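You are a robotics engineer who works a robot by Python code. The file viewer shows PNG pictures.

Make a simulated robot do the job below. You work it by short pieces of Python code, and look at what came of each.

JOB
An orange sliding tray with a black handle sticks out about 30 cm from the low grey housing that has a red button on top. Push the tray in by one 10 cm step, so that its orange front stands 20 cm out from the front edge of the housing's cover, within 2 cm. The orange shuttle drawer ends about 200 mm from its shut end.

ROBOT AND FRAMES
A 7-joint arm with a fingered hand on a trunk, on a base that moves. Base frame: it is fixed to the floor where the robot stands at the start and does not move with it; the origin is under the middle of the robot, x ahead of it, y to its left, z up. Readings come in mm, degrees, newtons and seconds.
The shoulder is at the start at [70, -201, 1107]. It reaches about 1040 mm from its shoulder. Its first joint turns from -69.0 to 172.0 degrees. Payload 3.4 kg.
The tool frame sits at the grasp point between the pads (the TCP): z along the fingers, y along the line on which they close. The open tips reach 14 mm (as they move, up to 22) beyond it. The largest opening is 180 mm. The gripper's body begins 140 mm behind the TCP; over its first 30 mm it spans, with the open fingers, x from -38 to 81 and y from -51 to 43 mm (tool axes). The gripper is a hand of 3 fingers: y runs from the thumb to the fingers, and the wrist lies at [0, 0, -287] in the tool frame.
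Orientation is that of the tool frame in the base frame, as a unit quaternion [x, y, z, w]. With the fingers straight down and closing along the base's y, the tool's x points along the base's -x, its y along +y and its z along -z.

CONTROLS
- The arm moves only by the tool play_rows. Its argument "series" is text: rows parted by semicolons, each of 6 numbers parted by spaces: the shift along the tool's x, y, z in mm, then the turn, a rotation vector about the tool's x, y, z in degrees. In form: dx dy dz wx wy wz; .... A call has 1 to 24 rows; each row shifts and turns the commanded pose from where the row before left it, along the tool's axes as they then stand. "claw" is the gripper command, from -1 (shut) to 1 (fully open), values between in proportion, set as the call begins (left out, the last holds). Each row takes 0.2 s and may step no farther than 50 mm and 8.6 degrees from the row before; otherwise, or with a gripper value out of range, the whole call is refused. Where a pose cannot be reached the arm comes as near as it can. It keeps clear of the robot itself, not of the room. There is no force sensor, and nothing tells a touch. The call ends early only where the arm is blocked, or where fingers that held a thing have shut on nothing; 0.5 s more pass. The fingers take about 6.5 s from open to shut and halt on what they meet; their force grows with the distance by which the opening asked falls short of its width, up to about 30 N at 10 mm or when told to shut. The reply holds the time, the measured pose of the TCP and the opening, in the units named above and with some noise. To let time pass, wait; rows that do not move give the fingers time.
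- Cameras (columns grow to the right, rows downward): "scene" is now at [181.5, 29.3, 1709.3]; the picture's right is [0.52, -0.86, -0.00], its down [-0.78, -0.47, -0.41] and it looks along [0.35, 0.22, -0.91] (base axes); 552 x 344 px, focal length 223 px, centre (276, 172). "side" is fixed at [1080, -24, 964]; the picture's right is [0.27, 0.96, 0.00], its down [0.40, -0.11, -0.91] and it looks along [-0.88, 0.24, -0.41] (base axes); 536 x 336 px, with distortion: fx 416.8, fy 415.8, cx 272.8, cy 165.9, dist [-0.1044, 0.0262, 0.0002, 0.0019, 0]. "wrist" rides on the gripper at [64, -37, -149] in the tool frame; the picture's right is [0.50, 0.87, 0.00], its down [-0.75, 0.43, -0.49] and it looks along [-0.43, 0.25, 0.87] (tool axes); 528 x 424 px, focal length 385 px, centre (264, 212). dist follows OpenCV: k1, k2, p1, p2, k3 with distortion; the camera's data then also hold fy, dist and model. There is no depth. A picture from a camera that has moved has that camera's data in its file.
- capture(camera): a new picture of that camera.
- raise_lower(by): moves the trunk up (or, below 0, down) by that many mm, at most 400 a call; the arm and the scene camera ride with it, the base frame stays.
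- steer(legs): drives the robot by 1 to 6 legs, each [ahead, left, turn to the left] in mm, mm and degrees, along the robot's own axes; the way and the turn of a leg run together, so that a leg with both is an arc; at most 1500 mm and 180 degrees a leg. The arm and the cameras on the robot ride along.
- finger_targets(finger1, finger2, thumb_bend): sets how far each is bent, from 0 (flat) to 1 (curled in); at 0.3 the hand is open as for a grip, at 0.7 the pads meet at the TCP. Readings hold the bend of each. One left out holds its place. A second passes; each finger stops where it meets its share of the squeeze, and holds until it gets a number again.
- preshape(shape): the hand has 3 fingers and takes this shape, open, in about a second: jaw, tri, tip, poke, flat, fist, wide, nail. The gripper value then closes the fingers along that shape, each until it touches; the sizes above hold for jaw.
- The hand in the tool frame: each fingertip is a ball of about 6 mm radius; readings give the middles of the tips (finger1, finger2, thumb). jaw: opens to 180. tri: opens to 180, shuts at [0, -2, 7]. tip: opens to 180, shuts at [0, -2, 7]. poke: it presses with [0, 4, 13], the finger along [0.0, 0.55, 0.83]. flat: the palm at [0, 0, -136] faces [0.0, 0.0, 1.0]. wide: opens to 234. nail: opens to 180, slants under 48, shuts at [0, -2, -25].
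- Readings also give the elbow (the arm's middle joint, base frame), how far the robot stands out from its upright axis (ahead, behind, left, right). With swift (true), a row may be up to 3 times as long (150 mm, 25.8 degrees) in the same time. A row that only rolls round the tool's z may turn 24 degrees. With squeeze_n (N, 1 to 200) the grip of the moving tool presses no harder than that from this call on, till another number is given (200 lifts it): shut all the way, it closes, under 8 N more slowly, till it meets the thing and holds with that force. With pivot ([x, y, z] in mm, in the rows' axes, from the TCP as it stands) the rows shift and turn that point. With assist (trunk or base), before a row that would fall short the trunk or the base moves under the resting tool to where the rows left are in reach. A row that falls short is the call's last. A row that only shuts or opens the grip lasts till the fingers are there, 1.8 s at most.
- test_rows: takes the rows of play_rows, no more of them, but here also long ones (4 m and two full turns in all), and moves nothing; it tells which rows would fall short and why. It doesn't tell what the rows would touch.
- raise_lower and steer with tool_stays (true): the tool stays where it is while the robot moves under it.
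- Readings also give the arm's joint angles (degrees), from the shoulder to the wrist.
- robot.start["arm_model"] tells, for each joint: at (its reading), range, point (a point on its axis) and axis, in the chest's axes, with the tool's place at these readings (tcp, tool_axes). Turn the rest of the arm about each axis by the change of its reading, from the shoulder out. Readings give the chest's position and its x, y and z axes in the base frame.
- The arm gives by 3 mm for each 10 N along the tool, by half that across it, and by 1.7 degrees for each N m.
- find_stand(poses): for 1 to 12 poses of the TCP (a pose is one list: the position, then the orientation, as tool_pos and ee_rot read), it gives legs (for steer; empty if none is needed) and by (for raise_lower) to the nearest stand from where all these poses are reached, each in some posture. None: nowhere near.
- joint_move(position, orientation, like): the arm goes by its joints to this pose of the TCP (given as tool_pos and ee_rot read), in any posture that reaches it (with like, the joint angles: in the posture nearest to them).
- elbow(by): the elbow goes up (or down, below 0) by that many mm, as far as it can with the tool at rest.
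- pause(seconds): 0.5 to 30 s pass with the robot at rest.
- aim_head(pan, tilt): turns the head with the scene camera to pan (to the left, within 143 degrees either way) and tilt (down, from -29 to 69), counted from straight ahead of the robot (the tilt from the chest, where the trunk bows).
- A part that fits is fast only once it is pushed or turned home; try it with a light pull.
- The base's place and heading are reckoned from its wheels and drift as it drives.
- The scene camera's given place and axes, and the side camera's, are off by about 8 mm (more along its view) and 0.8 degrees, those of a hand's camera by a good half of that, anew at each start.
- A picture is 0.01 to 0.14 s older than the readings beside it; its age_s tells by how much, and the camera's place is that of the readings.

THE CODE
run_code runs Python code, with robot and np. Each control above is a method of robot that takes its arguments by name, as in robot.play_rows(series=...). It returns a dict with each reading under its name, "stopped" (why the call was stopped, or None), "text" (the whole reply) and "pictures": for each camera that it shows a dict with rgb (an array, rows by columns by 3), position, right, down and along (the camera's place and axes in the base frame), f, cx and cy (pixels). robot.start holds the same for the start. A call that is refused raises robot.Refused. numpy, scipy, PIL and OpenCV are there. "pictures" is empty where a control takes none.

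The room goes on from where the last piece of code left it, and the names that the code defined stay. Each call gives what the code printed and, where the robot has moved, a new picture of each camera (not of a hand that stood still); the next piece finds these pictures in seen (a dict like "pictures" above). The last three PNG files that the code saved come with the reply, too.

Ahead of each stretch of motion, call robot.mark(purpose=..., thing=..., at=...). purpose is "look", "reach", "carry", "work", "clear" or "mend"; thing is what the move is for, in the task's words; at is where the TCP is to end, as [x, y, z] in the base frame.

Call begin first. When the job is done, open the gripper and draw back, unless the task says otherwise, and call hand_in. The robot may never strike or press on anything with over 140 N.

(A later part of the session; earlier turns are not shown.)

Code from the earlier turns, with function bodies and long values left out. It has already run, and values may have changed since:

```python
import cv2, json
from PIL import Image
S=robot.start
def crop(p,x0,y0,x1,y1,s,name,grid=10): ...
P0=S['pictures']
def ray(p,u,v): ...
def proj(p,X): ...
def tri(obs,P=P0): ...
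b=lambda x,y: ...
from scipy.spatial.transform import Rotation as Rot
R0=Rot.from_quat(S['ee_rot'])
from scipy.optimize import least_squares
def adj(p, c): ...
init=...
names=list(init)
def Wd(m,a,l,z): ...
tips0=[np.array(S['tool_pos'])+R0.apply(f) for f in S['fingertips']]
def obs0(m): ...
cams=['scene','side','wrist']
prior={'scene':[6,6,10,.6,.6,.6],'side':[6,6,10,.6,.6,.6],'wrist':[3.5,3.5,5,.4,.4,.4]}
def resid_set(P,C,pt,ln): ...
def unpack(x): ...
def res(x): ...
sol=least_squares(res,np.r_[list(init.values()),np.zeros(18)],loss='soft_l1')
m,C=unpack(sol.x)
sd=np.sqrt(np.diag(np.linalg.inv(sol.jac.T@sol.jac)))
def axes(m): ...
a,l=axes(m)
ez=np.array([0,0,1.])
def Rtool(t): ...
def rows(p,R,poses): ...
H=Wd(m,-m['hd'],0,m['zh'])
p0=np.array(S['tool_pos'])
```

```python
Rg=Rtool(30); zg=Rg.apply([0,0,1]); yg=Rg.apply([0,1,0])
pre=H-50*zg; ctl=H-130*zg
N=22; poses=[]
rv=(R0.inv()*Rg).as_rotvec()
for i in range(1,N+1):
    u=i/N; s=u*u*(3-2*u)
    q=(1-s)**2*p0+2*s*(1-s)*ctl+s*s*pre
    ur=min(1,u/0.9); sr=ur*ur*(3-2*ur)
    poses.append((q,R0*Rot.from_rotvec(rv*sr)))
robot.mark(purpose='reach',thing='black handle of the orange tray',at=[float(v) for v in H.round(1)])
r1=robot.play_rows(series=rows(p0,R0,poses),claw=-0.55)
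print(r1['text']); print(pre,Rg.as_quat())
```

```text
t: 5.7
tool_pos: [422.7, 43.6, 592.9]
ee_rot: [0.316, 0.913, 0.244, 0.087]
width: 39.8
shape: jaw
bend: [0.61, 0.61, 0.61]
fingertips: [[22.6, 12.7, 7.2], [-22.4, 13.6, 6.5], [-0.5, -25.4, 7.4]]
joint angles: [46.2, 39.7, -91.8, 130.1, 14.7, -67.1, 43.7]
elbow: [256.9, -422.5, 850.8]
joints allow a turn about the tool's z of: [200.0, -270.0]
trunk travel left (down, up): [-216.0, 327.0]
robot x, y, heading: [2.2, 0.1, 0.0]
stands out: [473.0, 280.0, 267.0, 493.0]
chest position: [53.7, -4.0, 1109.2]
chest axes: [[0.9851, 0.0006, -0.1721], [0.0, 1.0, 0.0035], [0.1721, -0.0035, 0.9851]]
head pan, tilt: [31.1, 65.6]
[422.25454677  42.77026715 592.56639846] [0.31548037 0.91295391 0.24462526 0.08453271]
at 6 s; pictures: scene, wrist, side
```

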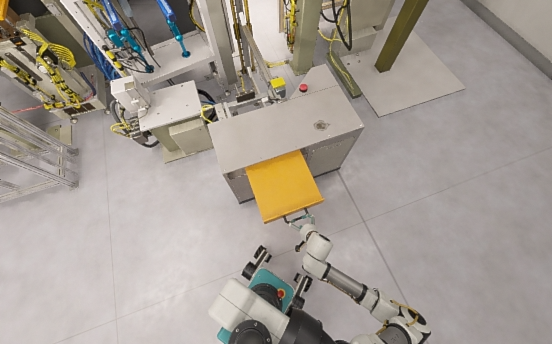

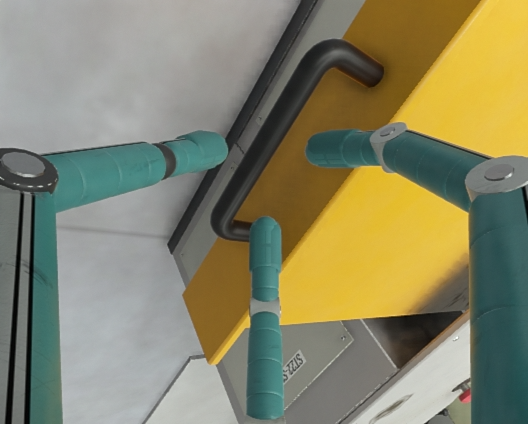

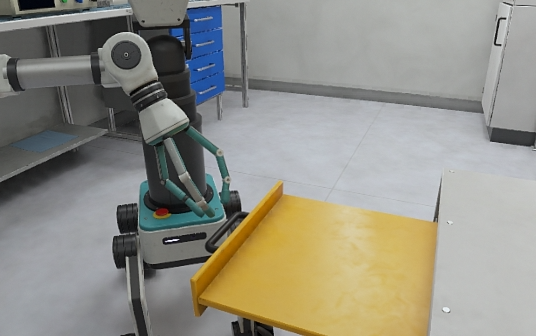

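```python
P1=dict(seen)
def overlay(p,c,m,off,name,s=3,r=None):
    q=adj(p,c); im=cv2.resize(p['rgb'],None,fx=s,fy=s,interpolation=cv2.INTER_CUBIC)
    def pl(Xs,col):
        for A,B in zip(Xs[:-1],Xs[1:]):
            U=[A+(B-A)*t for t in np.linspace(0,1,30)]
            U=[(proj(q,X)+.5)*s-.5 for X in U if (X-q['position'])@q['along']>.6*np.linalg.norm(X-q['position'])]
            if len(U)>1: cv2.polylines(im,[np.round(np.array(U)*16).astype(np.int32)],False,col,1,cv2.LINE_AA,4)
    w=lambda a_,l_,z_:Wd(m,a_+off,l_,z_)
    W=m['W']
    pl([w(0,-W,m['zt']),w(0,W,m['zt']),w(0,W,m['zb']),w(0,-W,m['zb']),w(0,-W,m['zt'])],(255,0,0))
    pl([w(0,-m['hw'],m['zh']),w(-m['hd'],-m['hw'],m['zh']),w(-m['hd'],m['hw'],m['zh']),w(0,m['hw'],m['zh'])],(0,255,0))
    pl([Wd(m,m['D'],m['cL'],m['zc']),Wd(m,m['D'],m['cR'],m['zc'])],(0,0,255))
    if r is not None:
        for f in r['fingertips']:
            X=np.array(r['tool_pos'])+Rot.from_quat(r['ee_rot']).apply(f); u=(proj(q,X)+.5)*s
            cv2.circle(im,(int(u[0]),int(u[1])),3,(255,0,255),-1)
    Image.fromarray(im).save(name)
for k in cams: overlay(P1[k],C[k],m,0,f'o_{k}.png',r=r1)
```

```text
at 6 s; pictures: o_scene.png, o_side.png, o_wrist.png
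```

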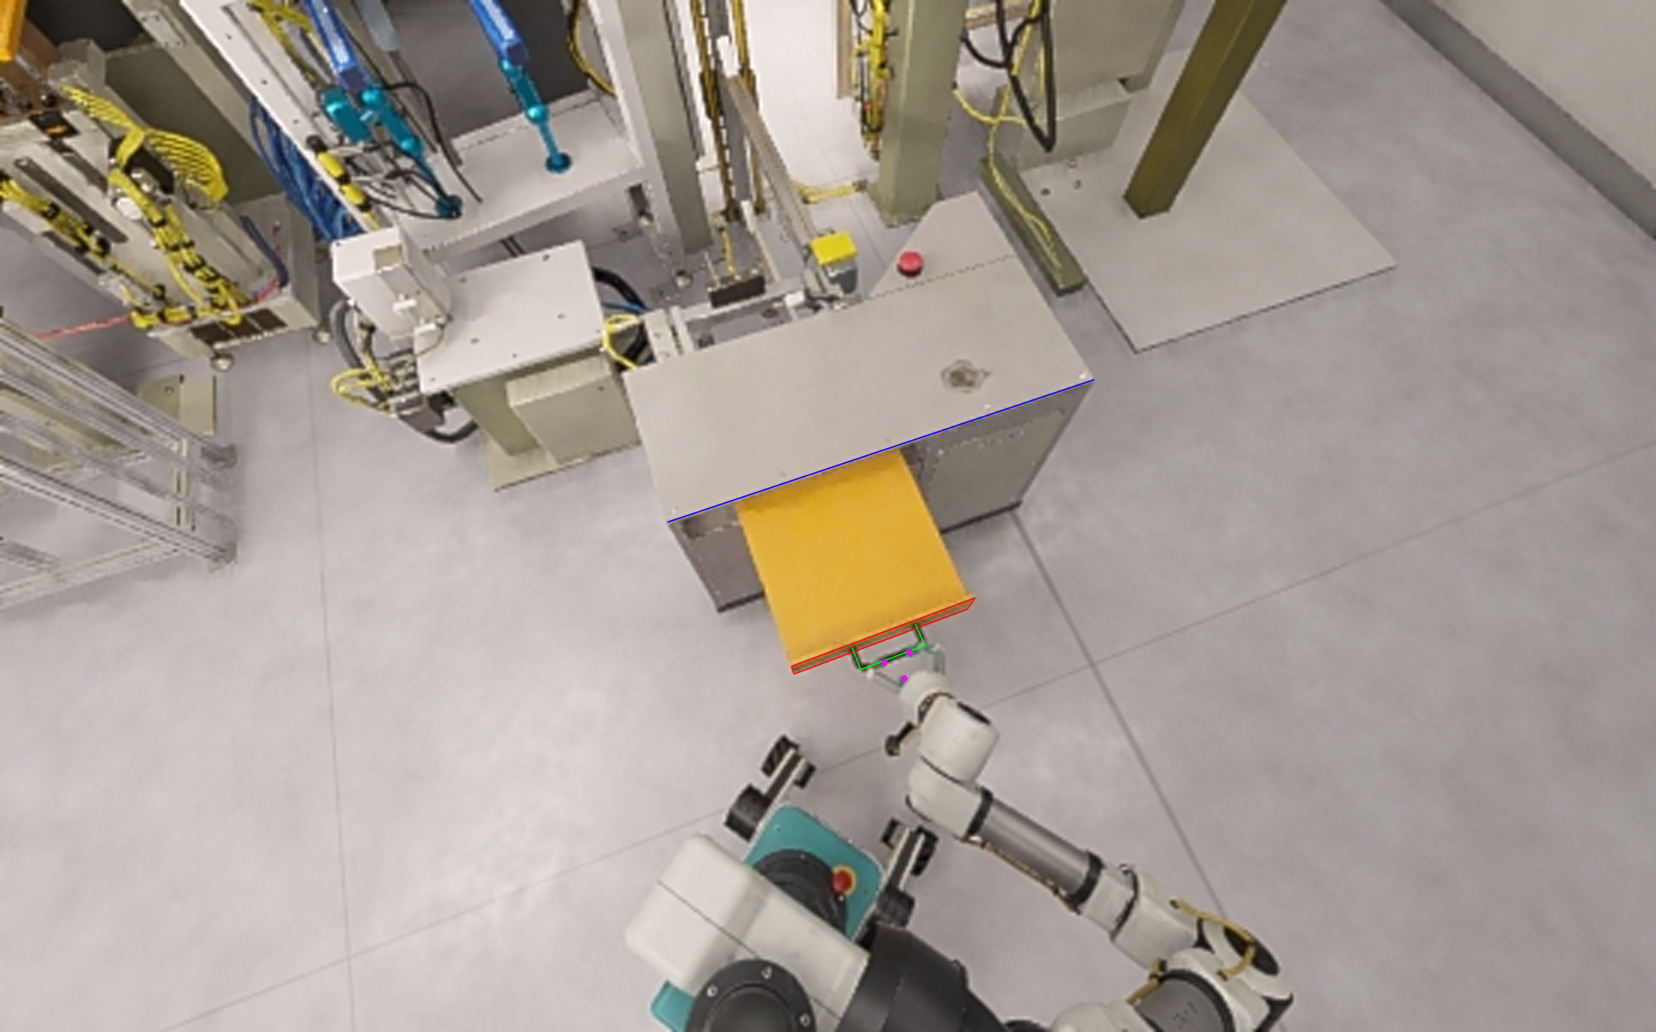

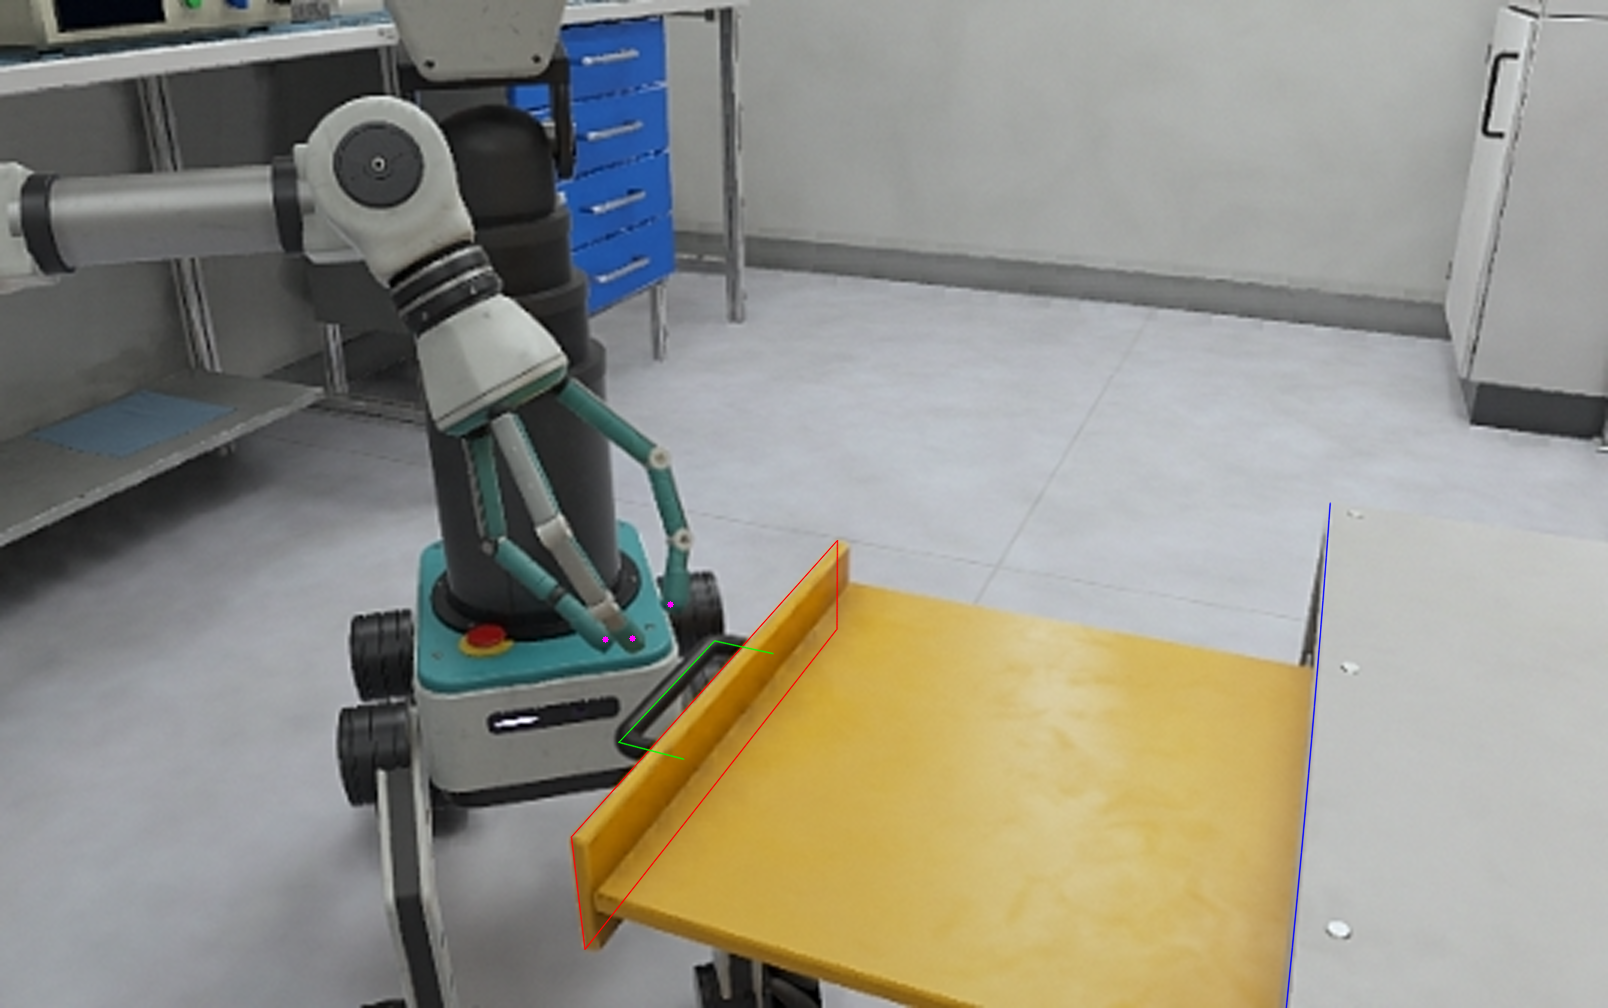

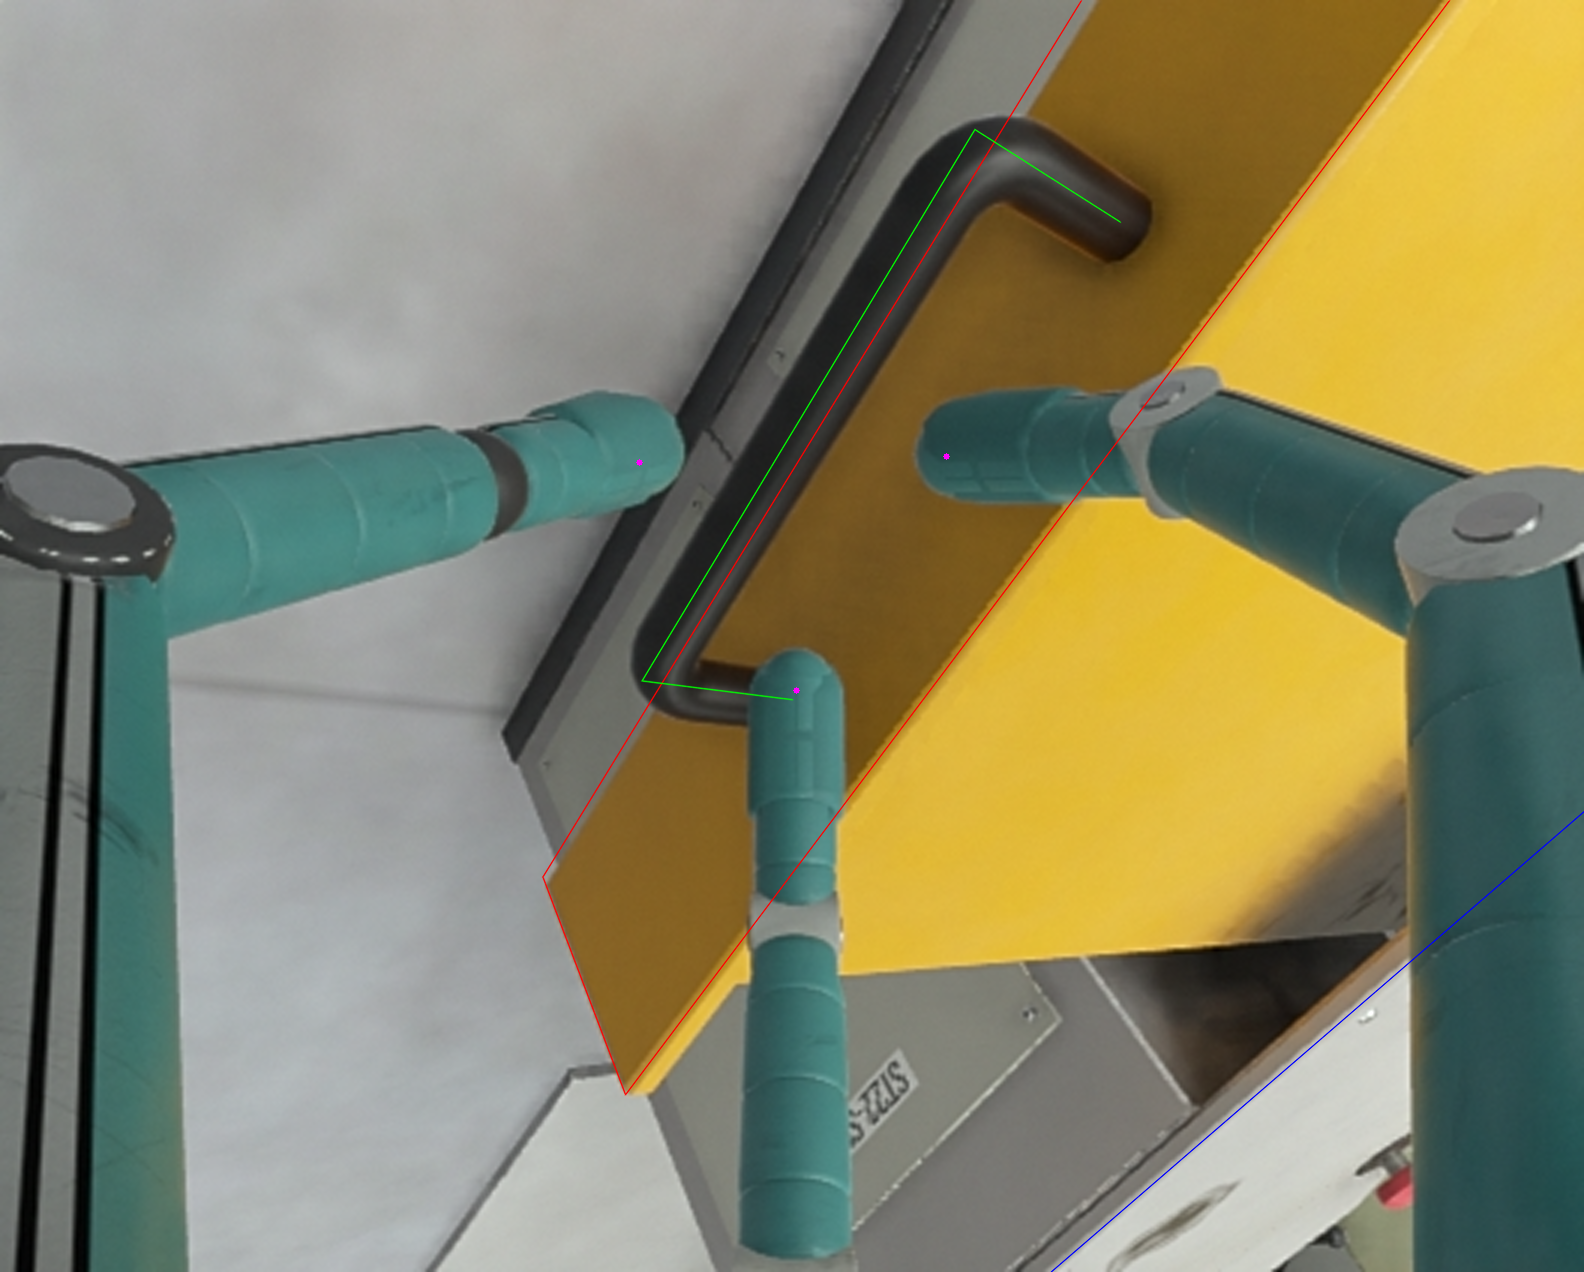

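```python
def tipsof(r): return [np.array(r['tool_pos'])+Rot.from_quat(r['ee_rot']).apply(f) for f in r['fingertips']]
def obs1(m):
    w=lambda *a:Wd(m,*a)
    pt=[('wrist',w(0,-m['W'],m['zt']),b(626,1096),1),('wrist',w(0,-m['W'],m['zb']),b(547,884),1),
        ('wrist',w(0,m['hw'],m['zh']),b(1124,225),1.2),
        ('wrist',w(m['fa'],m['fR'],0),b(501,734),1),
        ('wrist',w(m['sa'],m['s1']-2*m['sp'],m['zc']+1),b(1367,1017),.8),
        ('scene',w(0,-m['W'],m['zt']),b(974,599),.8)]
    ln=[]
    def L(cam,A,B,uvs,s):
        for uv in uvs: ln.append((cam,A,B,b(*uv),s))
    L('wrist',w(-m['hd'],-50,m['zh']),w(-m['hd'],50,m['zh']),[(924,230),(697,600)],1)
    L('wrist',w(0,-50,m['zb']),w(0,50,m['zb']),[(1099,2),(1030,116),(650,725)],1)
    L('wrist',w(0,-50,m['zt']),w(0,50,m['zt']),[(1452,2),(900,727)],1.5)
    L('wrist',w(10,-m['Wt'],m['ztr']),w(300,-m['Wt'],m['ztr']),[(845,975),(1230,941)],1)
    L('wrist',w(m['D'],-200,m['zc']),w(m['D'],200,m['zc']),[(1062,1270),(1400,978)],1.2)
    return pt,ln
def res2(x):
    m,C=unpack(x); C1=dict(C); C1['wrist']=C['wrist']+x[-6:]
    r=resid_set(P0,C,*obs0(m))+resid_set(P1,C1,*obs1(m))+list(x[-6:]/[.7,.7,.7,.15,.15,.15])
    for k in cams: r+=list(C[k]/prior[k])
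    return np.array(r)
sol2=least_squares(res2,np.r_[sol.x,np.zeros(6)],loss='soft_l1')
m,C=unpack(sol2.x); sd=np.sqrt(np.diag(np.linalg.inv(sol2.jac.T@sol2.jac)))
print({n:(round(m[n],1),round(s,1)) for n,s in zip(names,sd)})
print({k:v.round(2) for k,v in C.items()},sol2.x[-6:].round(2)); print(res2(sol2.x).round(1))
a,l=axes(m); H=Wd(m,-m['hd'],0,m['zh']); print(H, Rot.from_quat(r1['ee_rot']).inv().apply(H-r1['tool_pos']))
```

```text
{'x0': (np.float64(463.4), np.float64(1.3)), 'y0': (np.float64(94.6), np.float64(1.0)), 'yaw': (np.float64(51.9), np.float64(0.2)), 'W': (np.float64(168.9), np.float64(0.8)), 'zt': (np.float64(579.1), np.float64(1.4)), 'zb': (np.float64(511.4), np.float64(1.6)), 'th': (np.float64(9.3), np.float64(0.6)), 'Wt': (np.float64(168.9), np.float64(0.9)), 'ztr': (np.float64(550.0), np.float64(1.6)), 'hd': (np.float64(40.7), np.float64(0.5)), 'hw': (np.float64(59.8), np.float64(0.5)), 'zh': (np.float64(550.2), np.float64(1.5)), 'D': (np.float64(313.7), np.float64(1.8)), 'zc': (np.float64(609.3), np.float64(1.6)), 'sa': (np.float64(330.0), np.float64(1.7)), 's1': (np.float64(277.1), np.float64(1.6)), 'sp': (np.float64(207.3), np.float64(1.1)), 'cL': (np.float64(292.9), np.float64(3.0)), 'cR': (np.float64(-568.3), np.float64(5.1)), 'fa': (np.float64(313.3), np.float64(2.7)), 'fR': (np.float64(-577.0), np.float64(3.1)), 'fL': (np.float64(298.7), np.float64(7.1)), 'cb': (np.float64(654.9), np.float64(6.1))}
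{'scene': array([ 2.69,  0.01,  2.61, -0.91, -0.25, -0.3 ]), 'side': array([-2.89,  0.08, 12.35,  0.1 ,  0.37,  0.19]), 'wrist': array([-0.34,  2.3 , -0.41, -0.06, -0.01,  0.02])} [-0.09 -0.08 -0.13  0.04  0.02 -0.1 ]
[ 0.1 -0.6  0.5  0.1  0.2  0.3  0.2 -0.  -0.4 -0.4 -0.1  0.7  0.4  0.
 -0.   0.1 -0.2 -0.1 -0.9  0.6 -0.2 -1.7  1.  -0.4  0.1  0.5 -1.  -0.2
  0.3  0.5  0.   0.6 -0.2  0.4 -0.3 -0.1  0.2 -0.1 -0.2 -0.2 -0.1  0.1
 -0.1 -0.1 -0.5 -0.2 -0.2  0.1 -0.1 -0.   0.1 -0.2 -0.  -0.5 -0.1 -0.4
  0.1  0.2  0.4 -0.1 -0.9  0.5 -0.2  0.2  0.1  0.3  0.5  0.3 -0.1  0.
  0.1 -0.5  0.2  0.1 -0.1 -0.3  0.1 -0.2 -0.5 -0.1  0.3 -0.1  0.5 -0.2
 -0.  -0.4 -0.1 -0.   0.1 -0.5  0.7 -0.6 -0.   0.6  1.  -1.1 -2.4  0.4
  0.6  0.3 -0.7 -0.4  0.2  0.3  0.1  0.6  0.5 -0.8 -0.6  0.3 -0.3  0.1
  0.3  0.2  0.3  0.1  0.1  0.8 -0.3  0.1 -0.5  0.4 -0.   0.4  0.9  0.8
 -0.6 -1.1 -0.4 -0.8  0.9  0.6 -0.1 -0.1 -0.2  0.3  0.2 -0.7  0.4  0.
  0.3 -1.5 -0.4 -0.5 -0.5  0.   1.2  0.2  0.6  0.3 -0.1  0.7 -0.1 -0.2
 -0.   0. ]
[438.34713769  62.63577713 550.21748057] [-3.02707331e-01 -2.18856480e-02  4.92838623e+01]
at 6 s; pictures: none, as the robot has not moved
```

```python
G=H+5*yg-2*zg
d=Rg.inv().apply(G-pre); poses=[]
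for i in range(1,8):
    u=i/7; s=u*u*(3-2*u); sy=min(1,s*1.6)
    poses.append((pre+Rg.apply([d[0]*sy,d[1]*sy,d[2]*s]),Rg))
robot.mark(purpose='reach',thing='black handle of the orange tray',at=[float(v) for v in G.round(1)])
r2=robot.play_rows(series=rows(pre,Rg,poses))
print(r2['stopped'],r2['tool_pos'],G)
if r2['stopped'] is None and np.linalg.norm(np.array(r2['tool_pos'])-G)<4:
    r3=robot.play_rows(series='0 0 0 0 0 0',claw=-1)
    print(r3['text'])
```

```text
None [440.8, 66.1, 555.8] [440.40314395  65.25543059 554.44953138]
t: 9.8
tool_pos: [440.6, 67.1, 553.1]
ee_rot: [0.315, 0.913, 0.243, 0.086]
width: 11.1
shape: jaw
bend: [0.71, 0.71, 0.65]
fingertips: [[2.8, 3.1, 5.4], [-2.7, 3.3, 5.9], [0.8, -12.5, 5.7]]
joint angles: [44.9, 35.0, -91.8, 121.0, 14.1, -63.0, 42.7]
elbow: [260.6, -396.6, 834.2]
joints allow a turn about the tool's z of: [190.0, -270.0]
trunk travel left (down, up): [-216.0, 327.0]
robot x, y, heading: [2.2, 0.2, 0.0]
stands out: [479.0, 280.0, 267.0, 464.0]
chest position: [55.5, -2.5, 1107.6]
chest axes: [[0.9849, 0.0005, -0.1731], [0.0, 1.0, 0.0027], [0.1731, -0.0027, 0.9849]]
head pan, tilt: [31.1, 65.6]
at 10 s; pictures: scene, wrist, side
```

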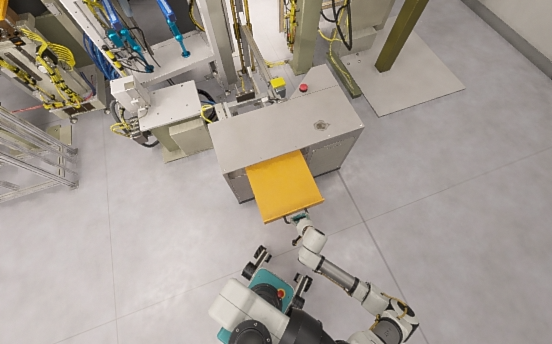

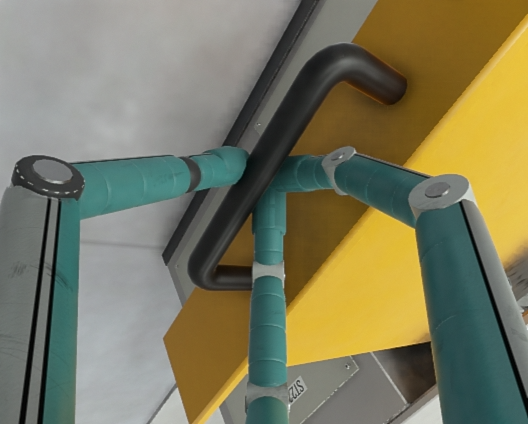

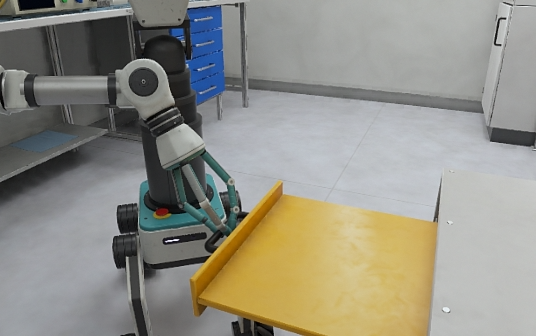

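```python
P3=dict(seen)
E=G+107*a
poses=[(G+(E-G)*(lambda u:u*u*(3-2*u))(i/14),Rg) for i in range(1,15)]
robot.mark(purpose='work',thing='orange sliding tray',at=[float(v) for v in E.round(1)])
r4=robot.play_rows(series=rows(G,Rg,poses))
print(r4['text']); dd=np.array(r4['tool_pos'])-r3['tool_pos']; print(E,dd@a,dd@l,dd[2])
```

```text
t: 13.0
tool_pos: [504.6, 148.2, 551.0]
ee_rot: [0.317, 0.913, 0.242, 0.085]
width: 11.0
shape: jaw
bend: [0.72, 0.72, 0.65]
fingertips: [[3.0, -2.5, 5.2], [-3.1, -1.6, 6.0], [0.1, -14.1, 5.3]]
joint angles: [50.2, 21.1, -90.0, 106.7, 21.4, -63.1, 40.5]
elbow: [309.6, -310.6, 825.1]
joints allow a turn about the tool's z of: [180.0, -280.0]
trunk travel left (down, up): [-216.0, 327.0]
robot x, y, heading: [2.2, 0.1, 0.0]
stands out: [542.0, 280.0, 267.0, 371.0]
chest position: [56.5, -2.7, 1109.2]
chest axes: [[0.985, 0.0005, -0.1727], [0.0, 1.0, 0.0026], [0.1727, -0.0025, 0.985]]
head pan, tilt: [31.1, 65.6]
[506.41359826 149.46718702 554.44953138] 103.31067778207645 -0.3374258555169871 -2.1000000000000227
at 13 s; pictures: scene, wrist, side
```

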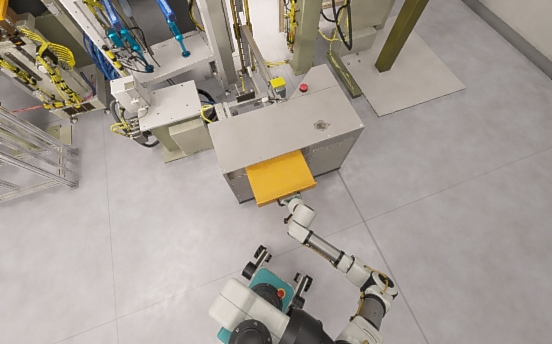

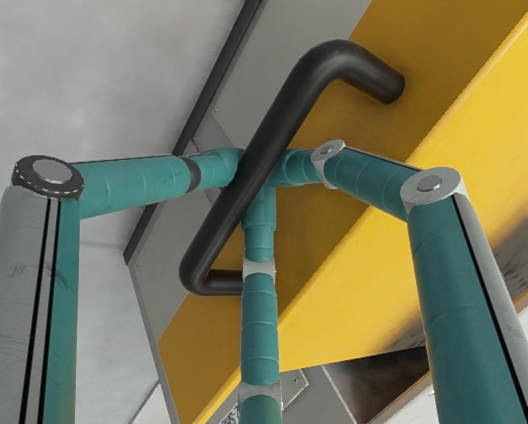

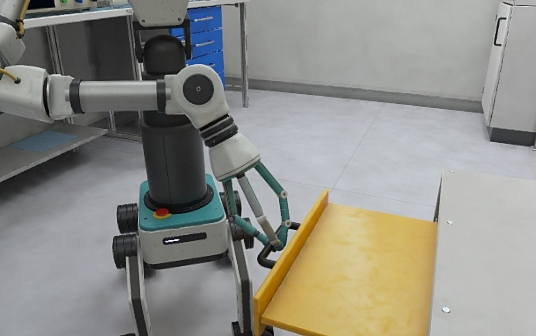

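```python
P4=dict(seen)
crop(P4['side'],235,175,345,336,8,'c1.png')
crop(P4['scene'],215,135,335,220,10,'c2.png')
overlay(P4['wrist'],C['wrist'],m,102,'o_wrist.png',r=r4)
```

```text
at 13 s; pictures: c1.png, c2.png, o_wrist.png
```

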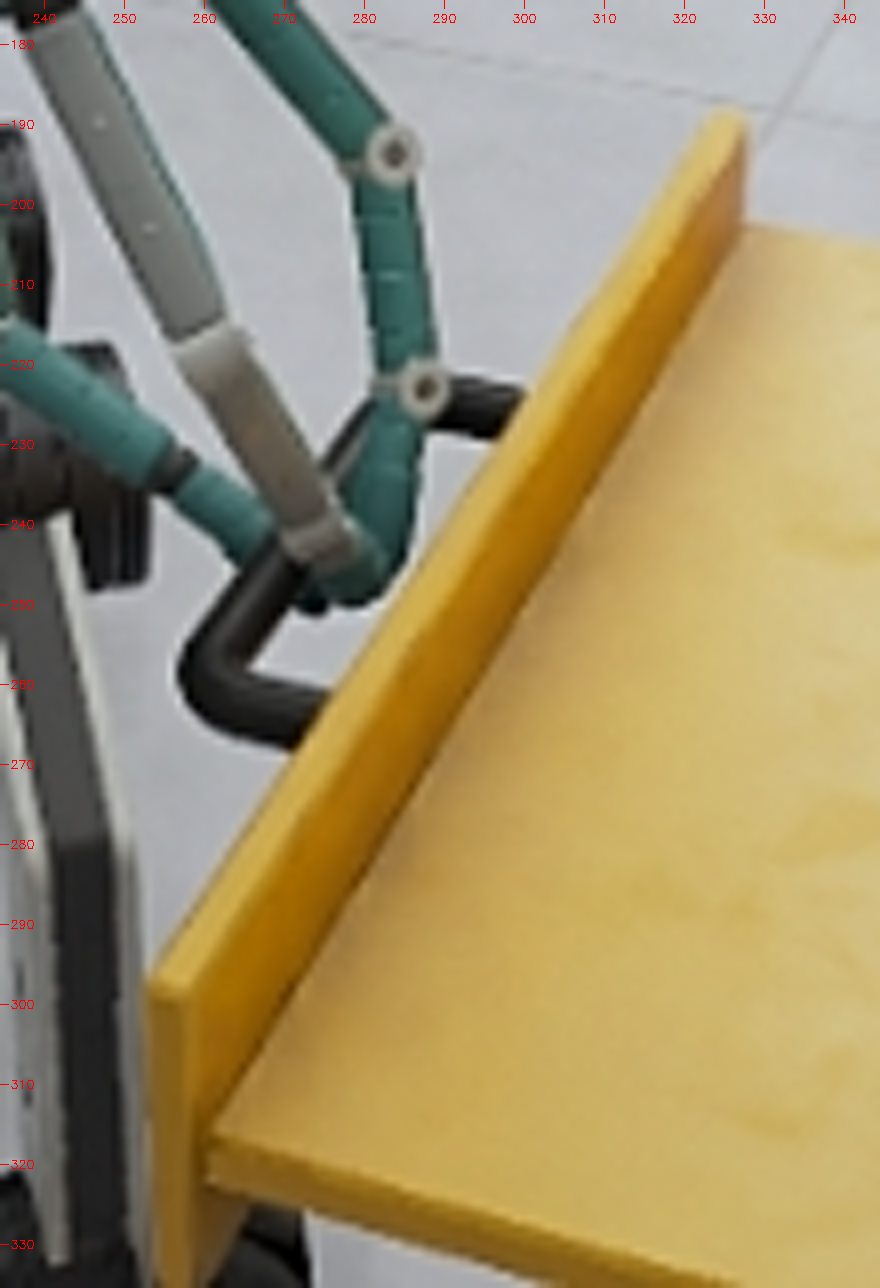

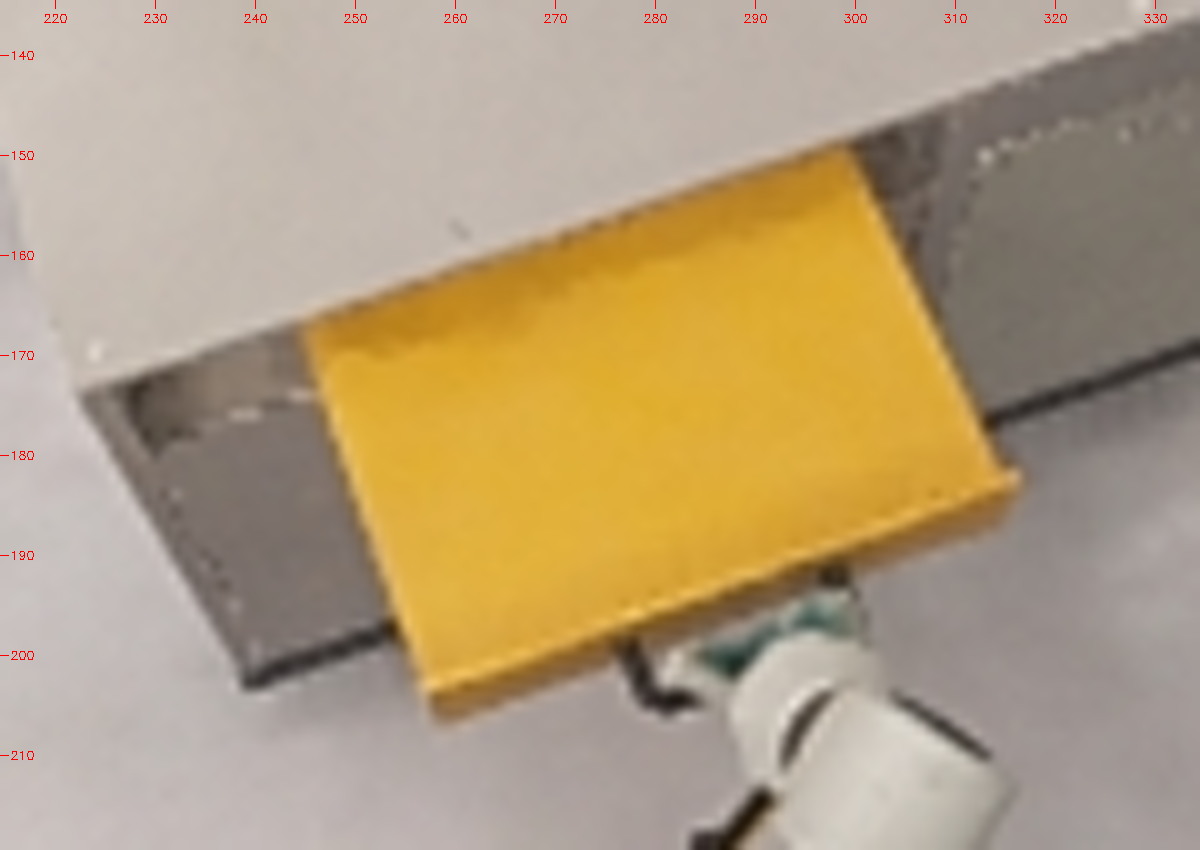

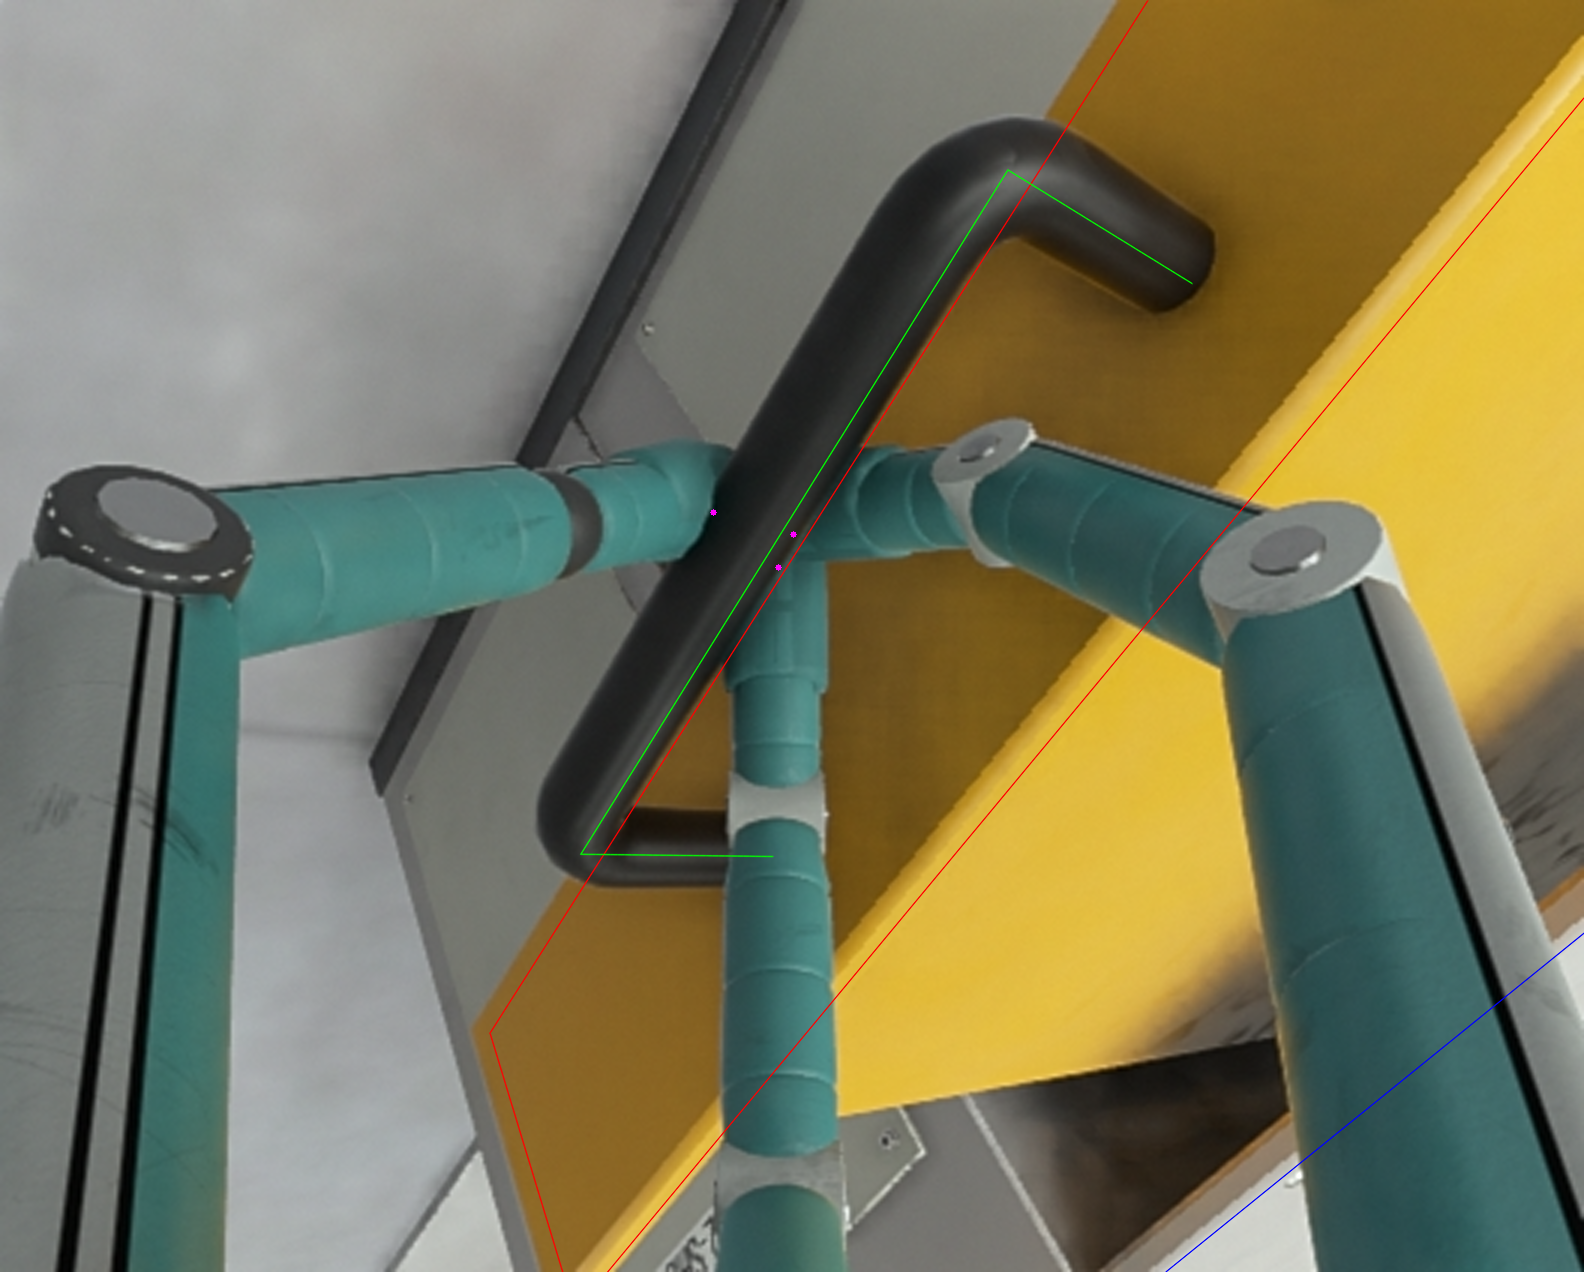

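```python
def onz(p,c,uv,z):
    o,d=ray(adj(p,c),*uv); X=o+d*(z-o[2])/d[2]; v=X-Wd(m,0,0,0); return round(v@a,1),round(v@l,1)
for cam,uv in [('side',(252.5,297.2)),('side',(323.7,187.3)),('scene',(256.7,204.3)),('scene',(316.7,182.8)),('scene',(222.2,173.6))]:
    print(cam,uv,onz(P4[cam],C[cam],uv,m['zt'] if uv[0]!=222.2 else m['zc']))
print('wrist',onz(P4['wrist'],C['wrist'],b(572,1270),m['zt']),onz(P4['wrist'],C['wrist'],b(1250,460),m['zt']),onz(P4['wrist'],C['wrist'],b(471,1031),m['zb']),'cover',onz(P4['wrist'],C['wrist'],b(1150,1270),m['zc']))
```

```text
side (252.5, 297.2) (np.float64(96.1), np.float64(-169.3))
side (323.7, 187.3) (np.float64(95.5), np.float64(170.6))
scene (256.7, 204.3) (np.float64(97.1), np.float64(172.6))
scene (316.7, 182.8) (np.float64(96.4), np.float64(-168.2))
scene (222.2, 173.6) (np.float64(313.2), np.float64(292.5))
wrist (np.float64(91.4), np.float64(-147.7)) (np.float64(96.0), np.float64(47.2)) (np.float64(96.5), np.float64(-167.4)) cover (np.float64(294.3), np.float64(-176.8))
at 13 s; pictures: none, as the robot has not moved
```

```python
E2=E+11*a
robot.mark(purpose='work',thing='orange sliding tray',at=[float(v) for v in E2.round(1)])
r5=robot.play_rows(series=rows(E,Rg,[(E+s*a,Rg) for s in (3,8,11)]))
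print(r5['text']); dd=np.array(r5['tool_pos'])-r3['tool_pos']; print(dd@a,dd@l,dd[2])
P5=r5['pictures']
def side_travel(p):
    # outer top edge of the front against the floor, and its near vertical edge
    im=p['rgb'].astype(float); yel=im[...,0]-im[...,2]; out=[]
    for v in range(192,212,2):
        row=yel[v,262:380]; i=np.argmax(row>55)
        u=262+i-1+(55-row[i-1])/(row[i]-row[i-1]); out.append(onz(p,C['side'],(u,v),m['zt'])[0])
    return float(np.median(out))
print([side_travel(P['side']) for P in (P0,P3,P4,P5)])
```

```text
t: 14.0
tool_pos: [511.7, 157.6, 548.7]
ee_rot: [0.318, 0.913, 0.242, 0.085]
width: 10.7
shape: jaw
bend: [0.72, 0.72, 0.65]
fingertips: [[3.0, -2.5, 5.2], [-3.1, -1.6, 6.0], [-0.2, -13.4, 4.8]]
joint angles: [51.3, 19.9, -90.5, 105.1, 22.3, -62.6, 40.7]
elbow: [316.1, -301.8, 825.1]
joints allow a turn about the tool's z of: [180.0, -280.0]
trunk travel left (down, up): [-216.0, 327.0]
robot x, y, heading: [2.2, 0.1, 0.0]
stands out: [549.0, 280.0, 267.0, 362.0]
chest position: [56.6, -2.6, 1108.8]
chest axes: [[0.9849, 0.0004, -0.1732], [0.0, 1.0, 0.0025], [0.1732, -0.0025, 0.9849]]
head pan, tilt: [31.1, 65.6]
115.08885288566547 -0.12625950120012175 -4.399999999999977
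Traceback (most recent call last):
  File "code15", line 14, in <module>
    print([side_travel(P['side']) for P in (P0,P3,P4,P5)])
                       ~^^^^^^^^
KeyError: 'side'
at 14 s; pictures: scene, wrist, side
```

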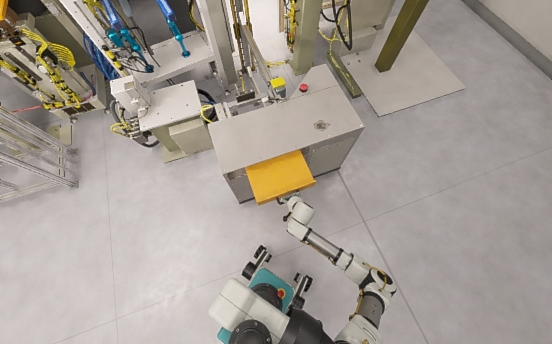

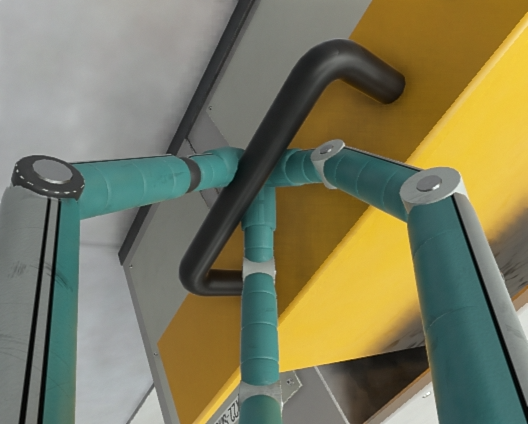

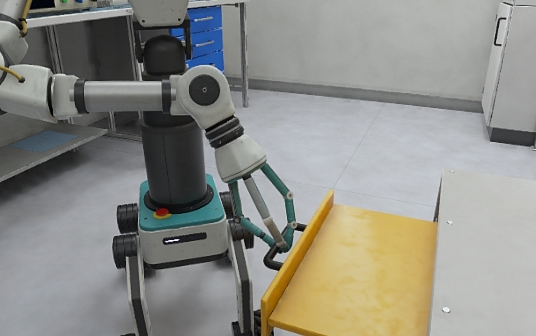

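```python
P5=dict(seen)
tr=[side_travel(P['side']) for P in (P0,P3,P4,P5)]
print(tr,'outer face out:',m['D']-tr[-1])
```

```text
[3.3499999999999996, 3.3, 97.15, 108.25] outer face out: 205.41873370383001
at 14 s; pictures: none, as the robot has not moved
```

```python
F=E2-160*zg
robot.mark(purpose='clear',thing='black handle of the orange tray',at=[float(v) for v in F.round(1)])
r6=robot.play_rows(series='0 0 0 0 0 0',claw=-0.52)
print(r6['stopped'],r6['tool_pos'],r6['width'],r6['fingertips'])
if r6['width']>35:
    poses=[(E2+(F-E2)*(lambda u:u*u*(3-2*u))(i/10),Rg) for i in range(1,11)]
    r7=robot.play_rows(series=rows(E2,Rg,poses),claw=1)
    print(r7['text'])
```

```text
None [512.0, 161.0, 554.5] 44.2 [[23.6, 13.8, 6.8], [-23.6, 13.8, 7.6], [0.2, -29.4, 6.8]]
t: 17.5
tool_pos: [463.5, 96.5, 694.2]
ee_rot: [0.316, 0.913, 0.244, 0.086]
width: 178.7
shape: jaw
bend: [0.3, 0.3, 0.3]
fingertips: [[82.9, 47.8, 6.5], [-83.7, 48.1, 6.7], [0.5, -97.5, 7.1]]
joint angles: [57.0, 30.5, -85.3, 133.1, 29.4, -80.0, 45.0]
elbow: [327.9, -367.8, 872.5]
joints allow a turn about the tool's z of: [190.0, -270.0]
trunk travel left (down, up): [-216.0, 327.0]
robot x, y, heading: [2.2, 0.1, 0.0]
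stands out: [566.0, 280.0, 267.0, 438.0]
chest position: [53.6, -2.5, 1110.1]
chest axes: [[0.9851, 0.0005, -0.1719], [0.0, 1.0, 0.0029], [0.1719, -0.0029, 0.9851]]
head pan, tilt: [31.1, 65.6]
at 18 s; pictures: scene, wrist, side
```

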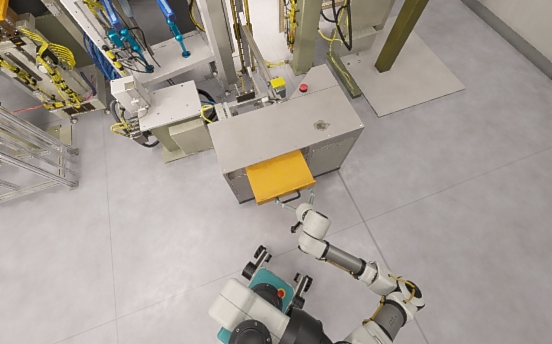

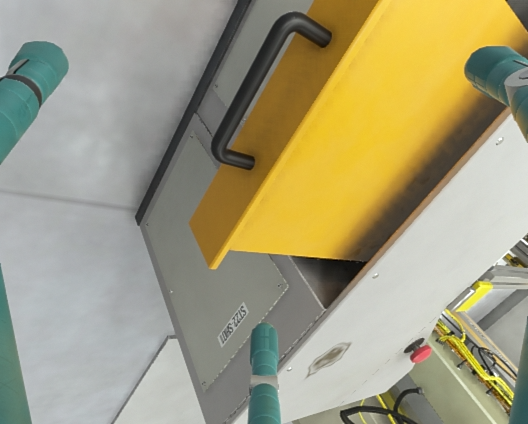

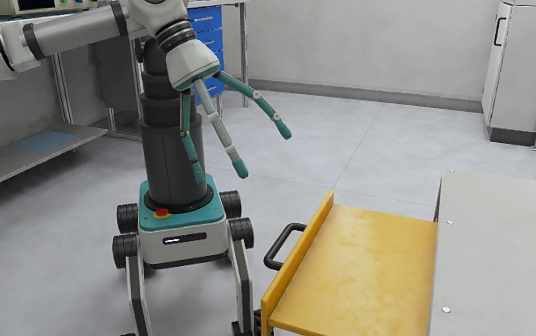

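```python
P7=dict(seen)
t7=side_travel(P7['side'])
c=robot.capture(camera='side'); t8=side_travel(c['pictures']['side'])
print(t7,t8,'outer face out',m['D']-t8)
overlay(P7['wrist'],C['wrist'],m,t7-1,'o_wrist.png'); overlay(P7['scene'],C['scene'],m,t7-1,'o_scene.png')
```

```text
108.3 108.3 outer face out 205.36873370383
at 18 s; pictures: o_wrist.png, o_scene.png
```

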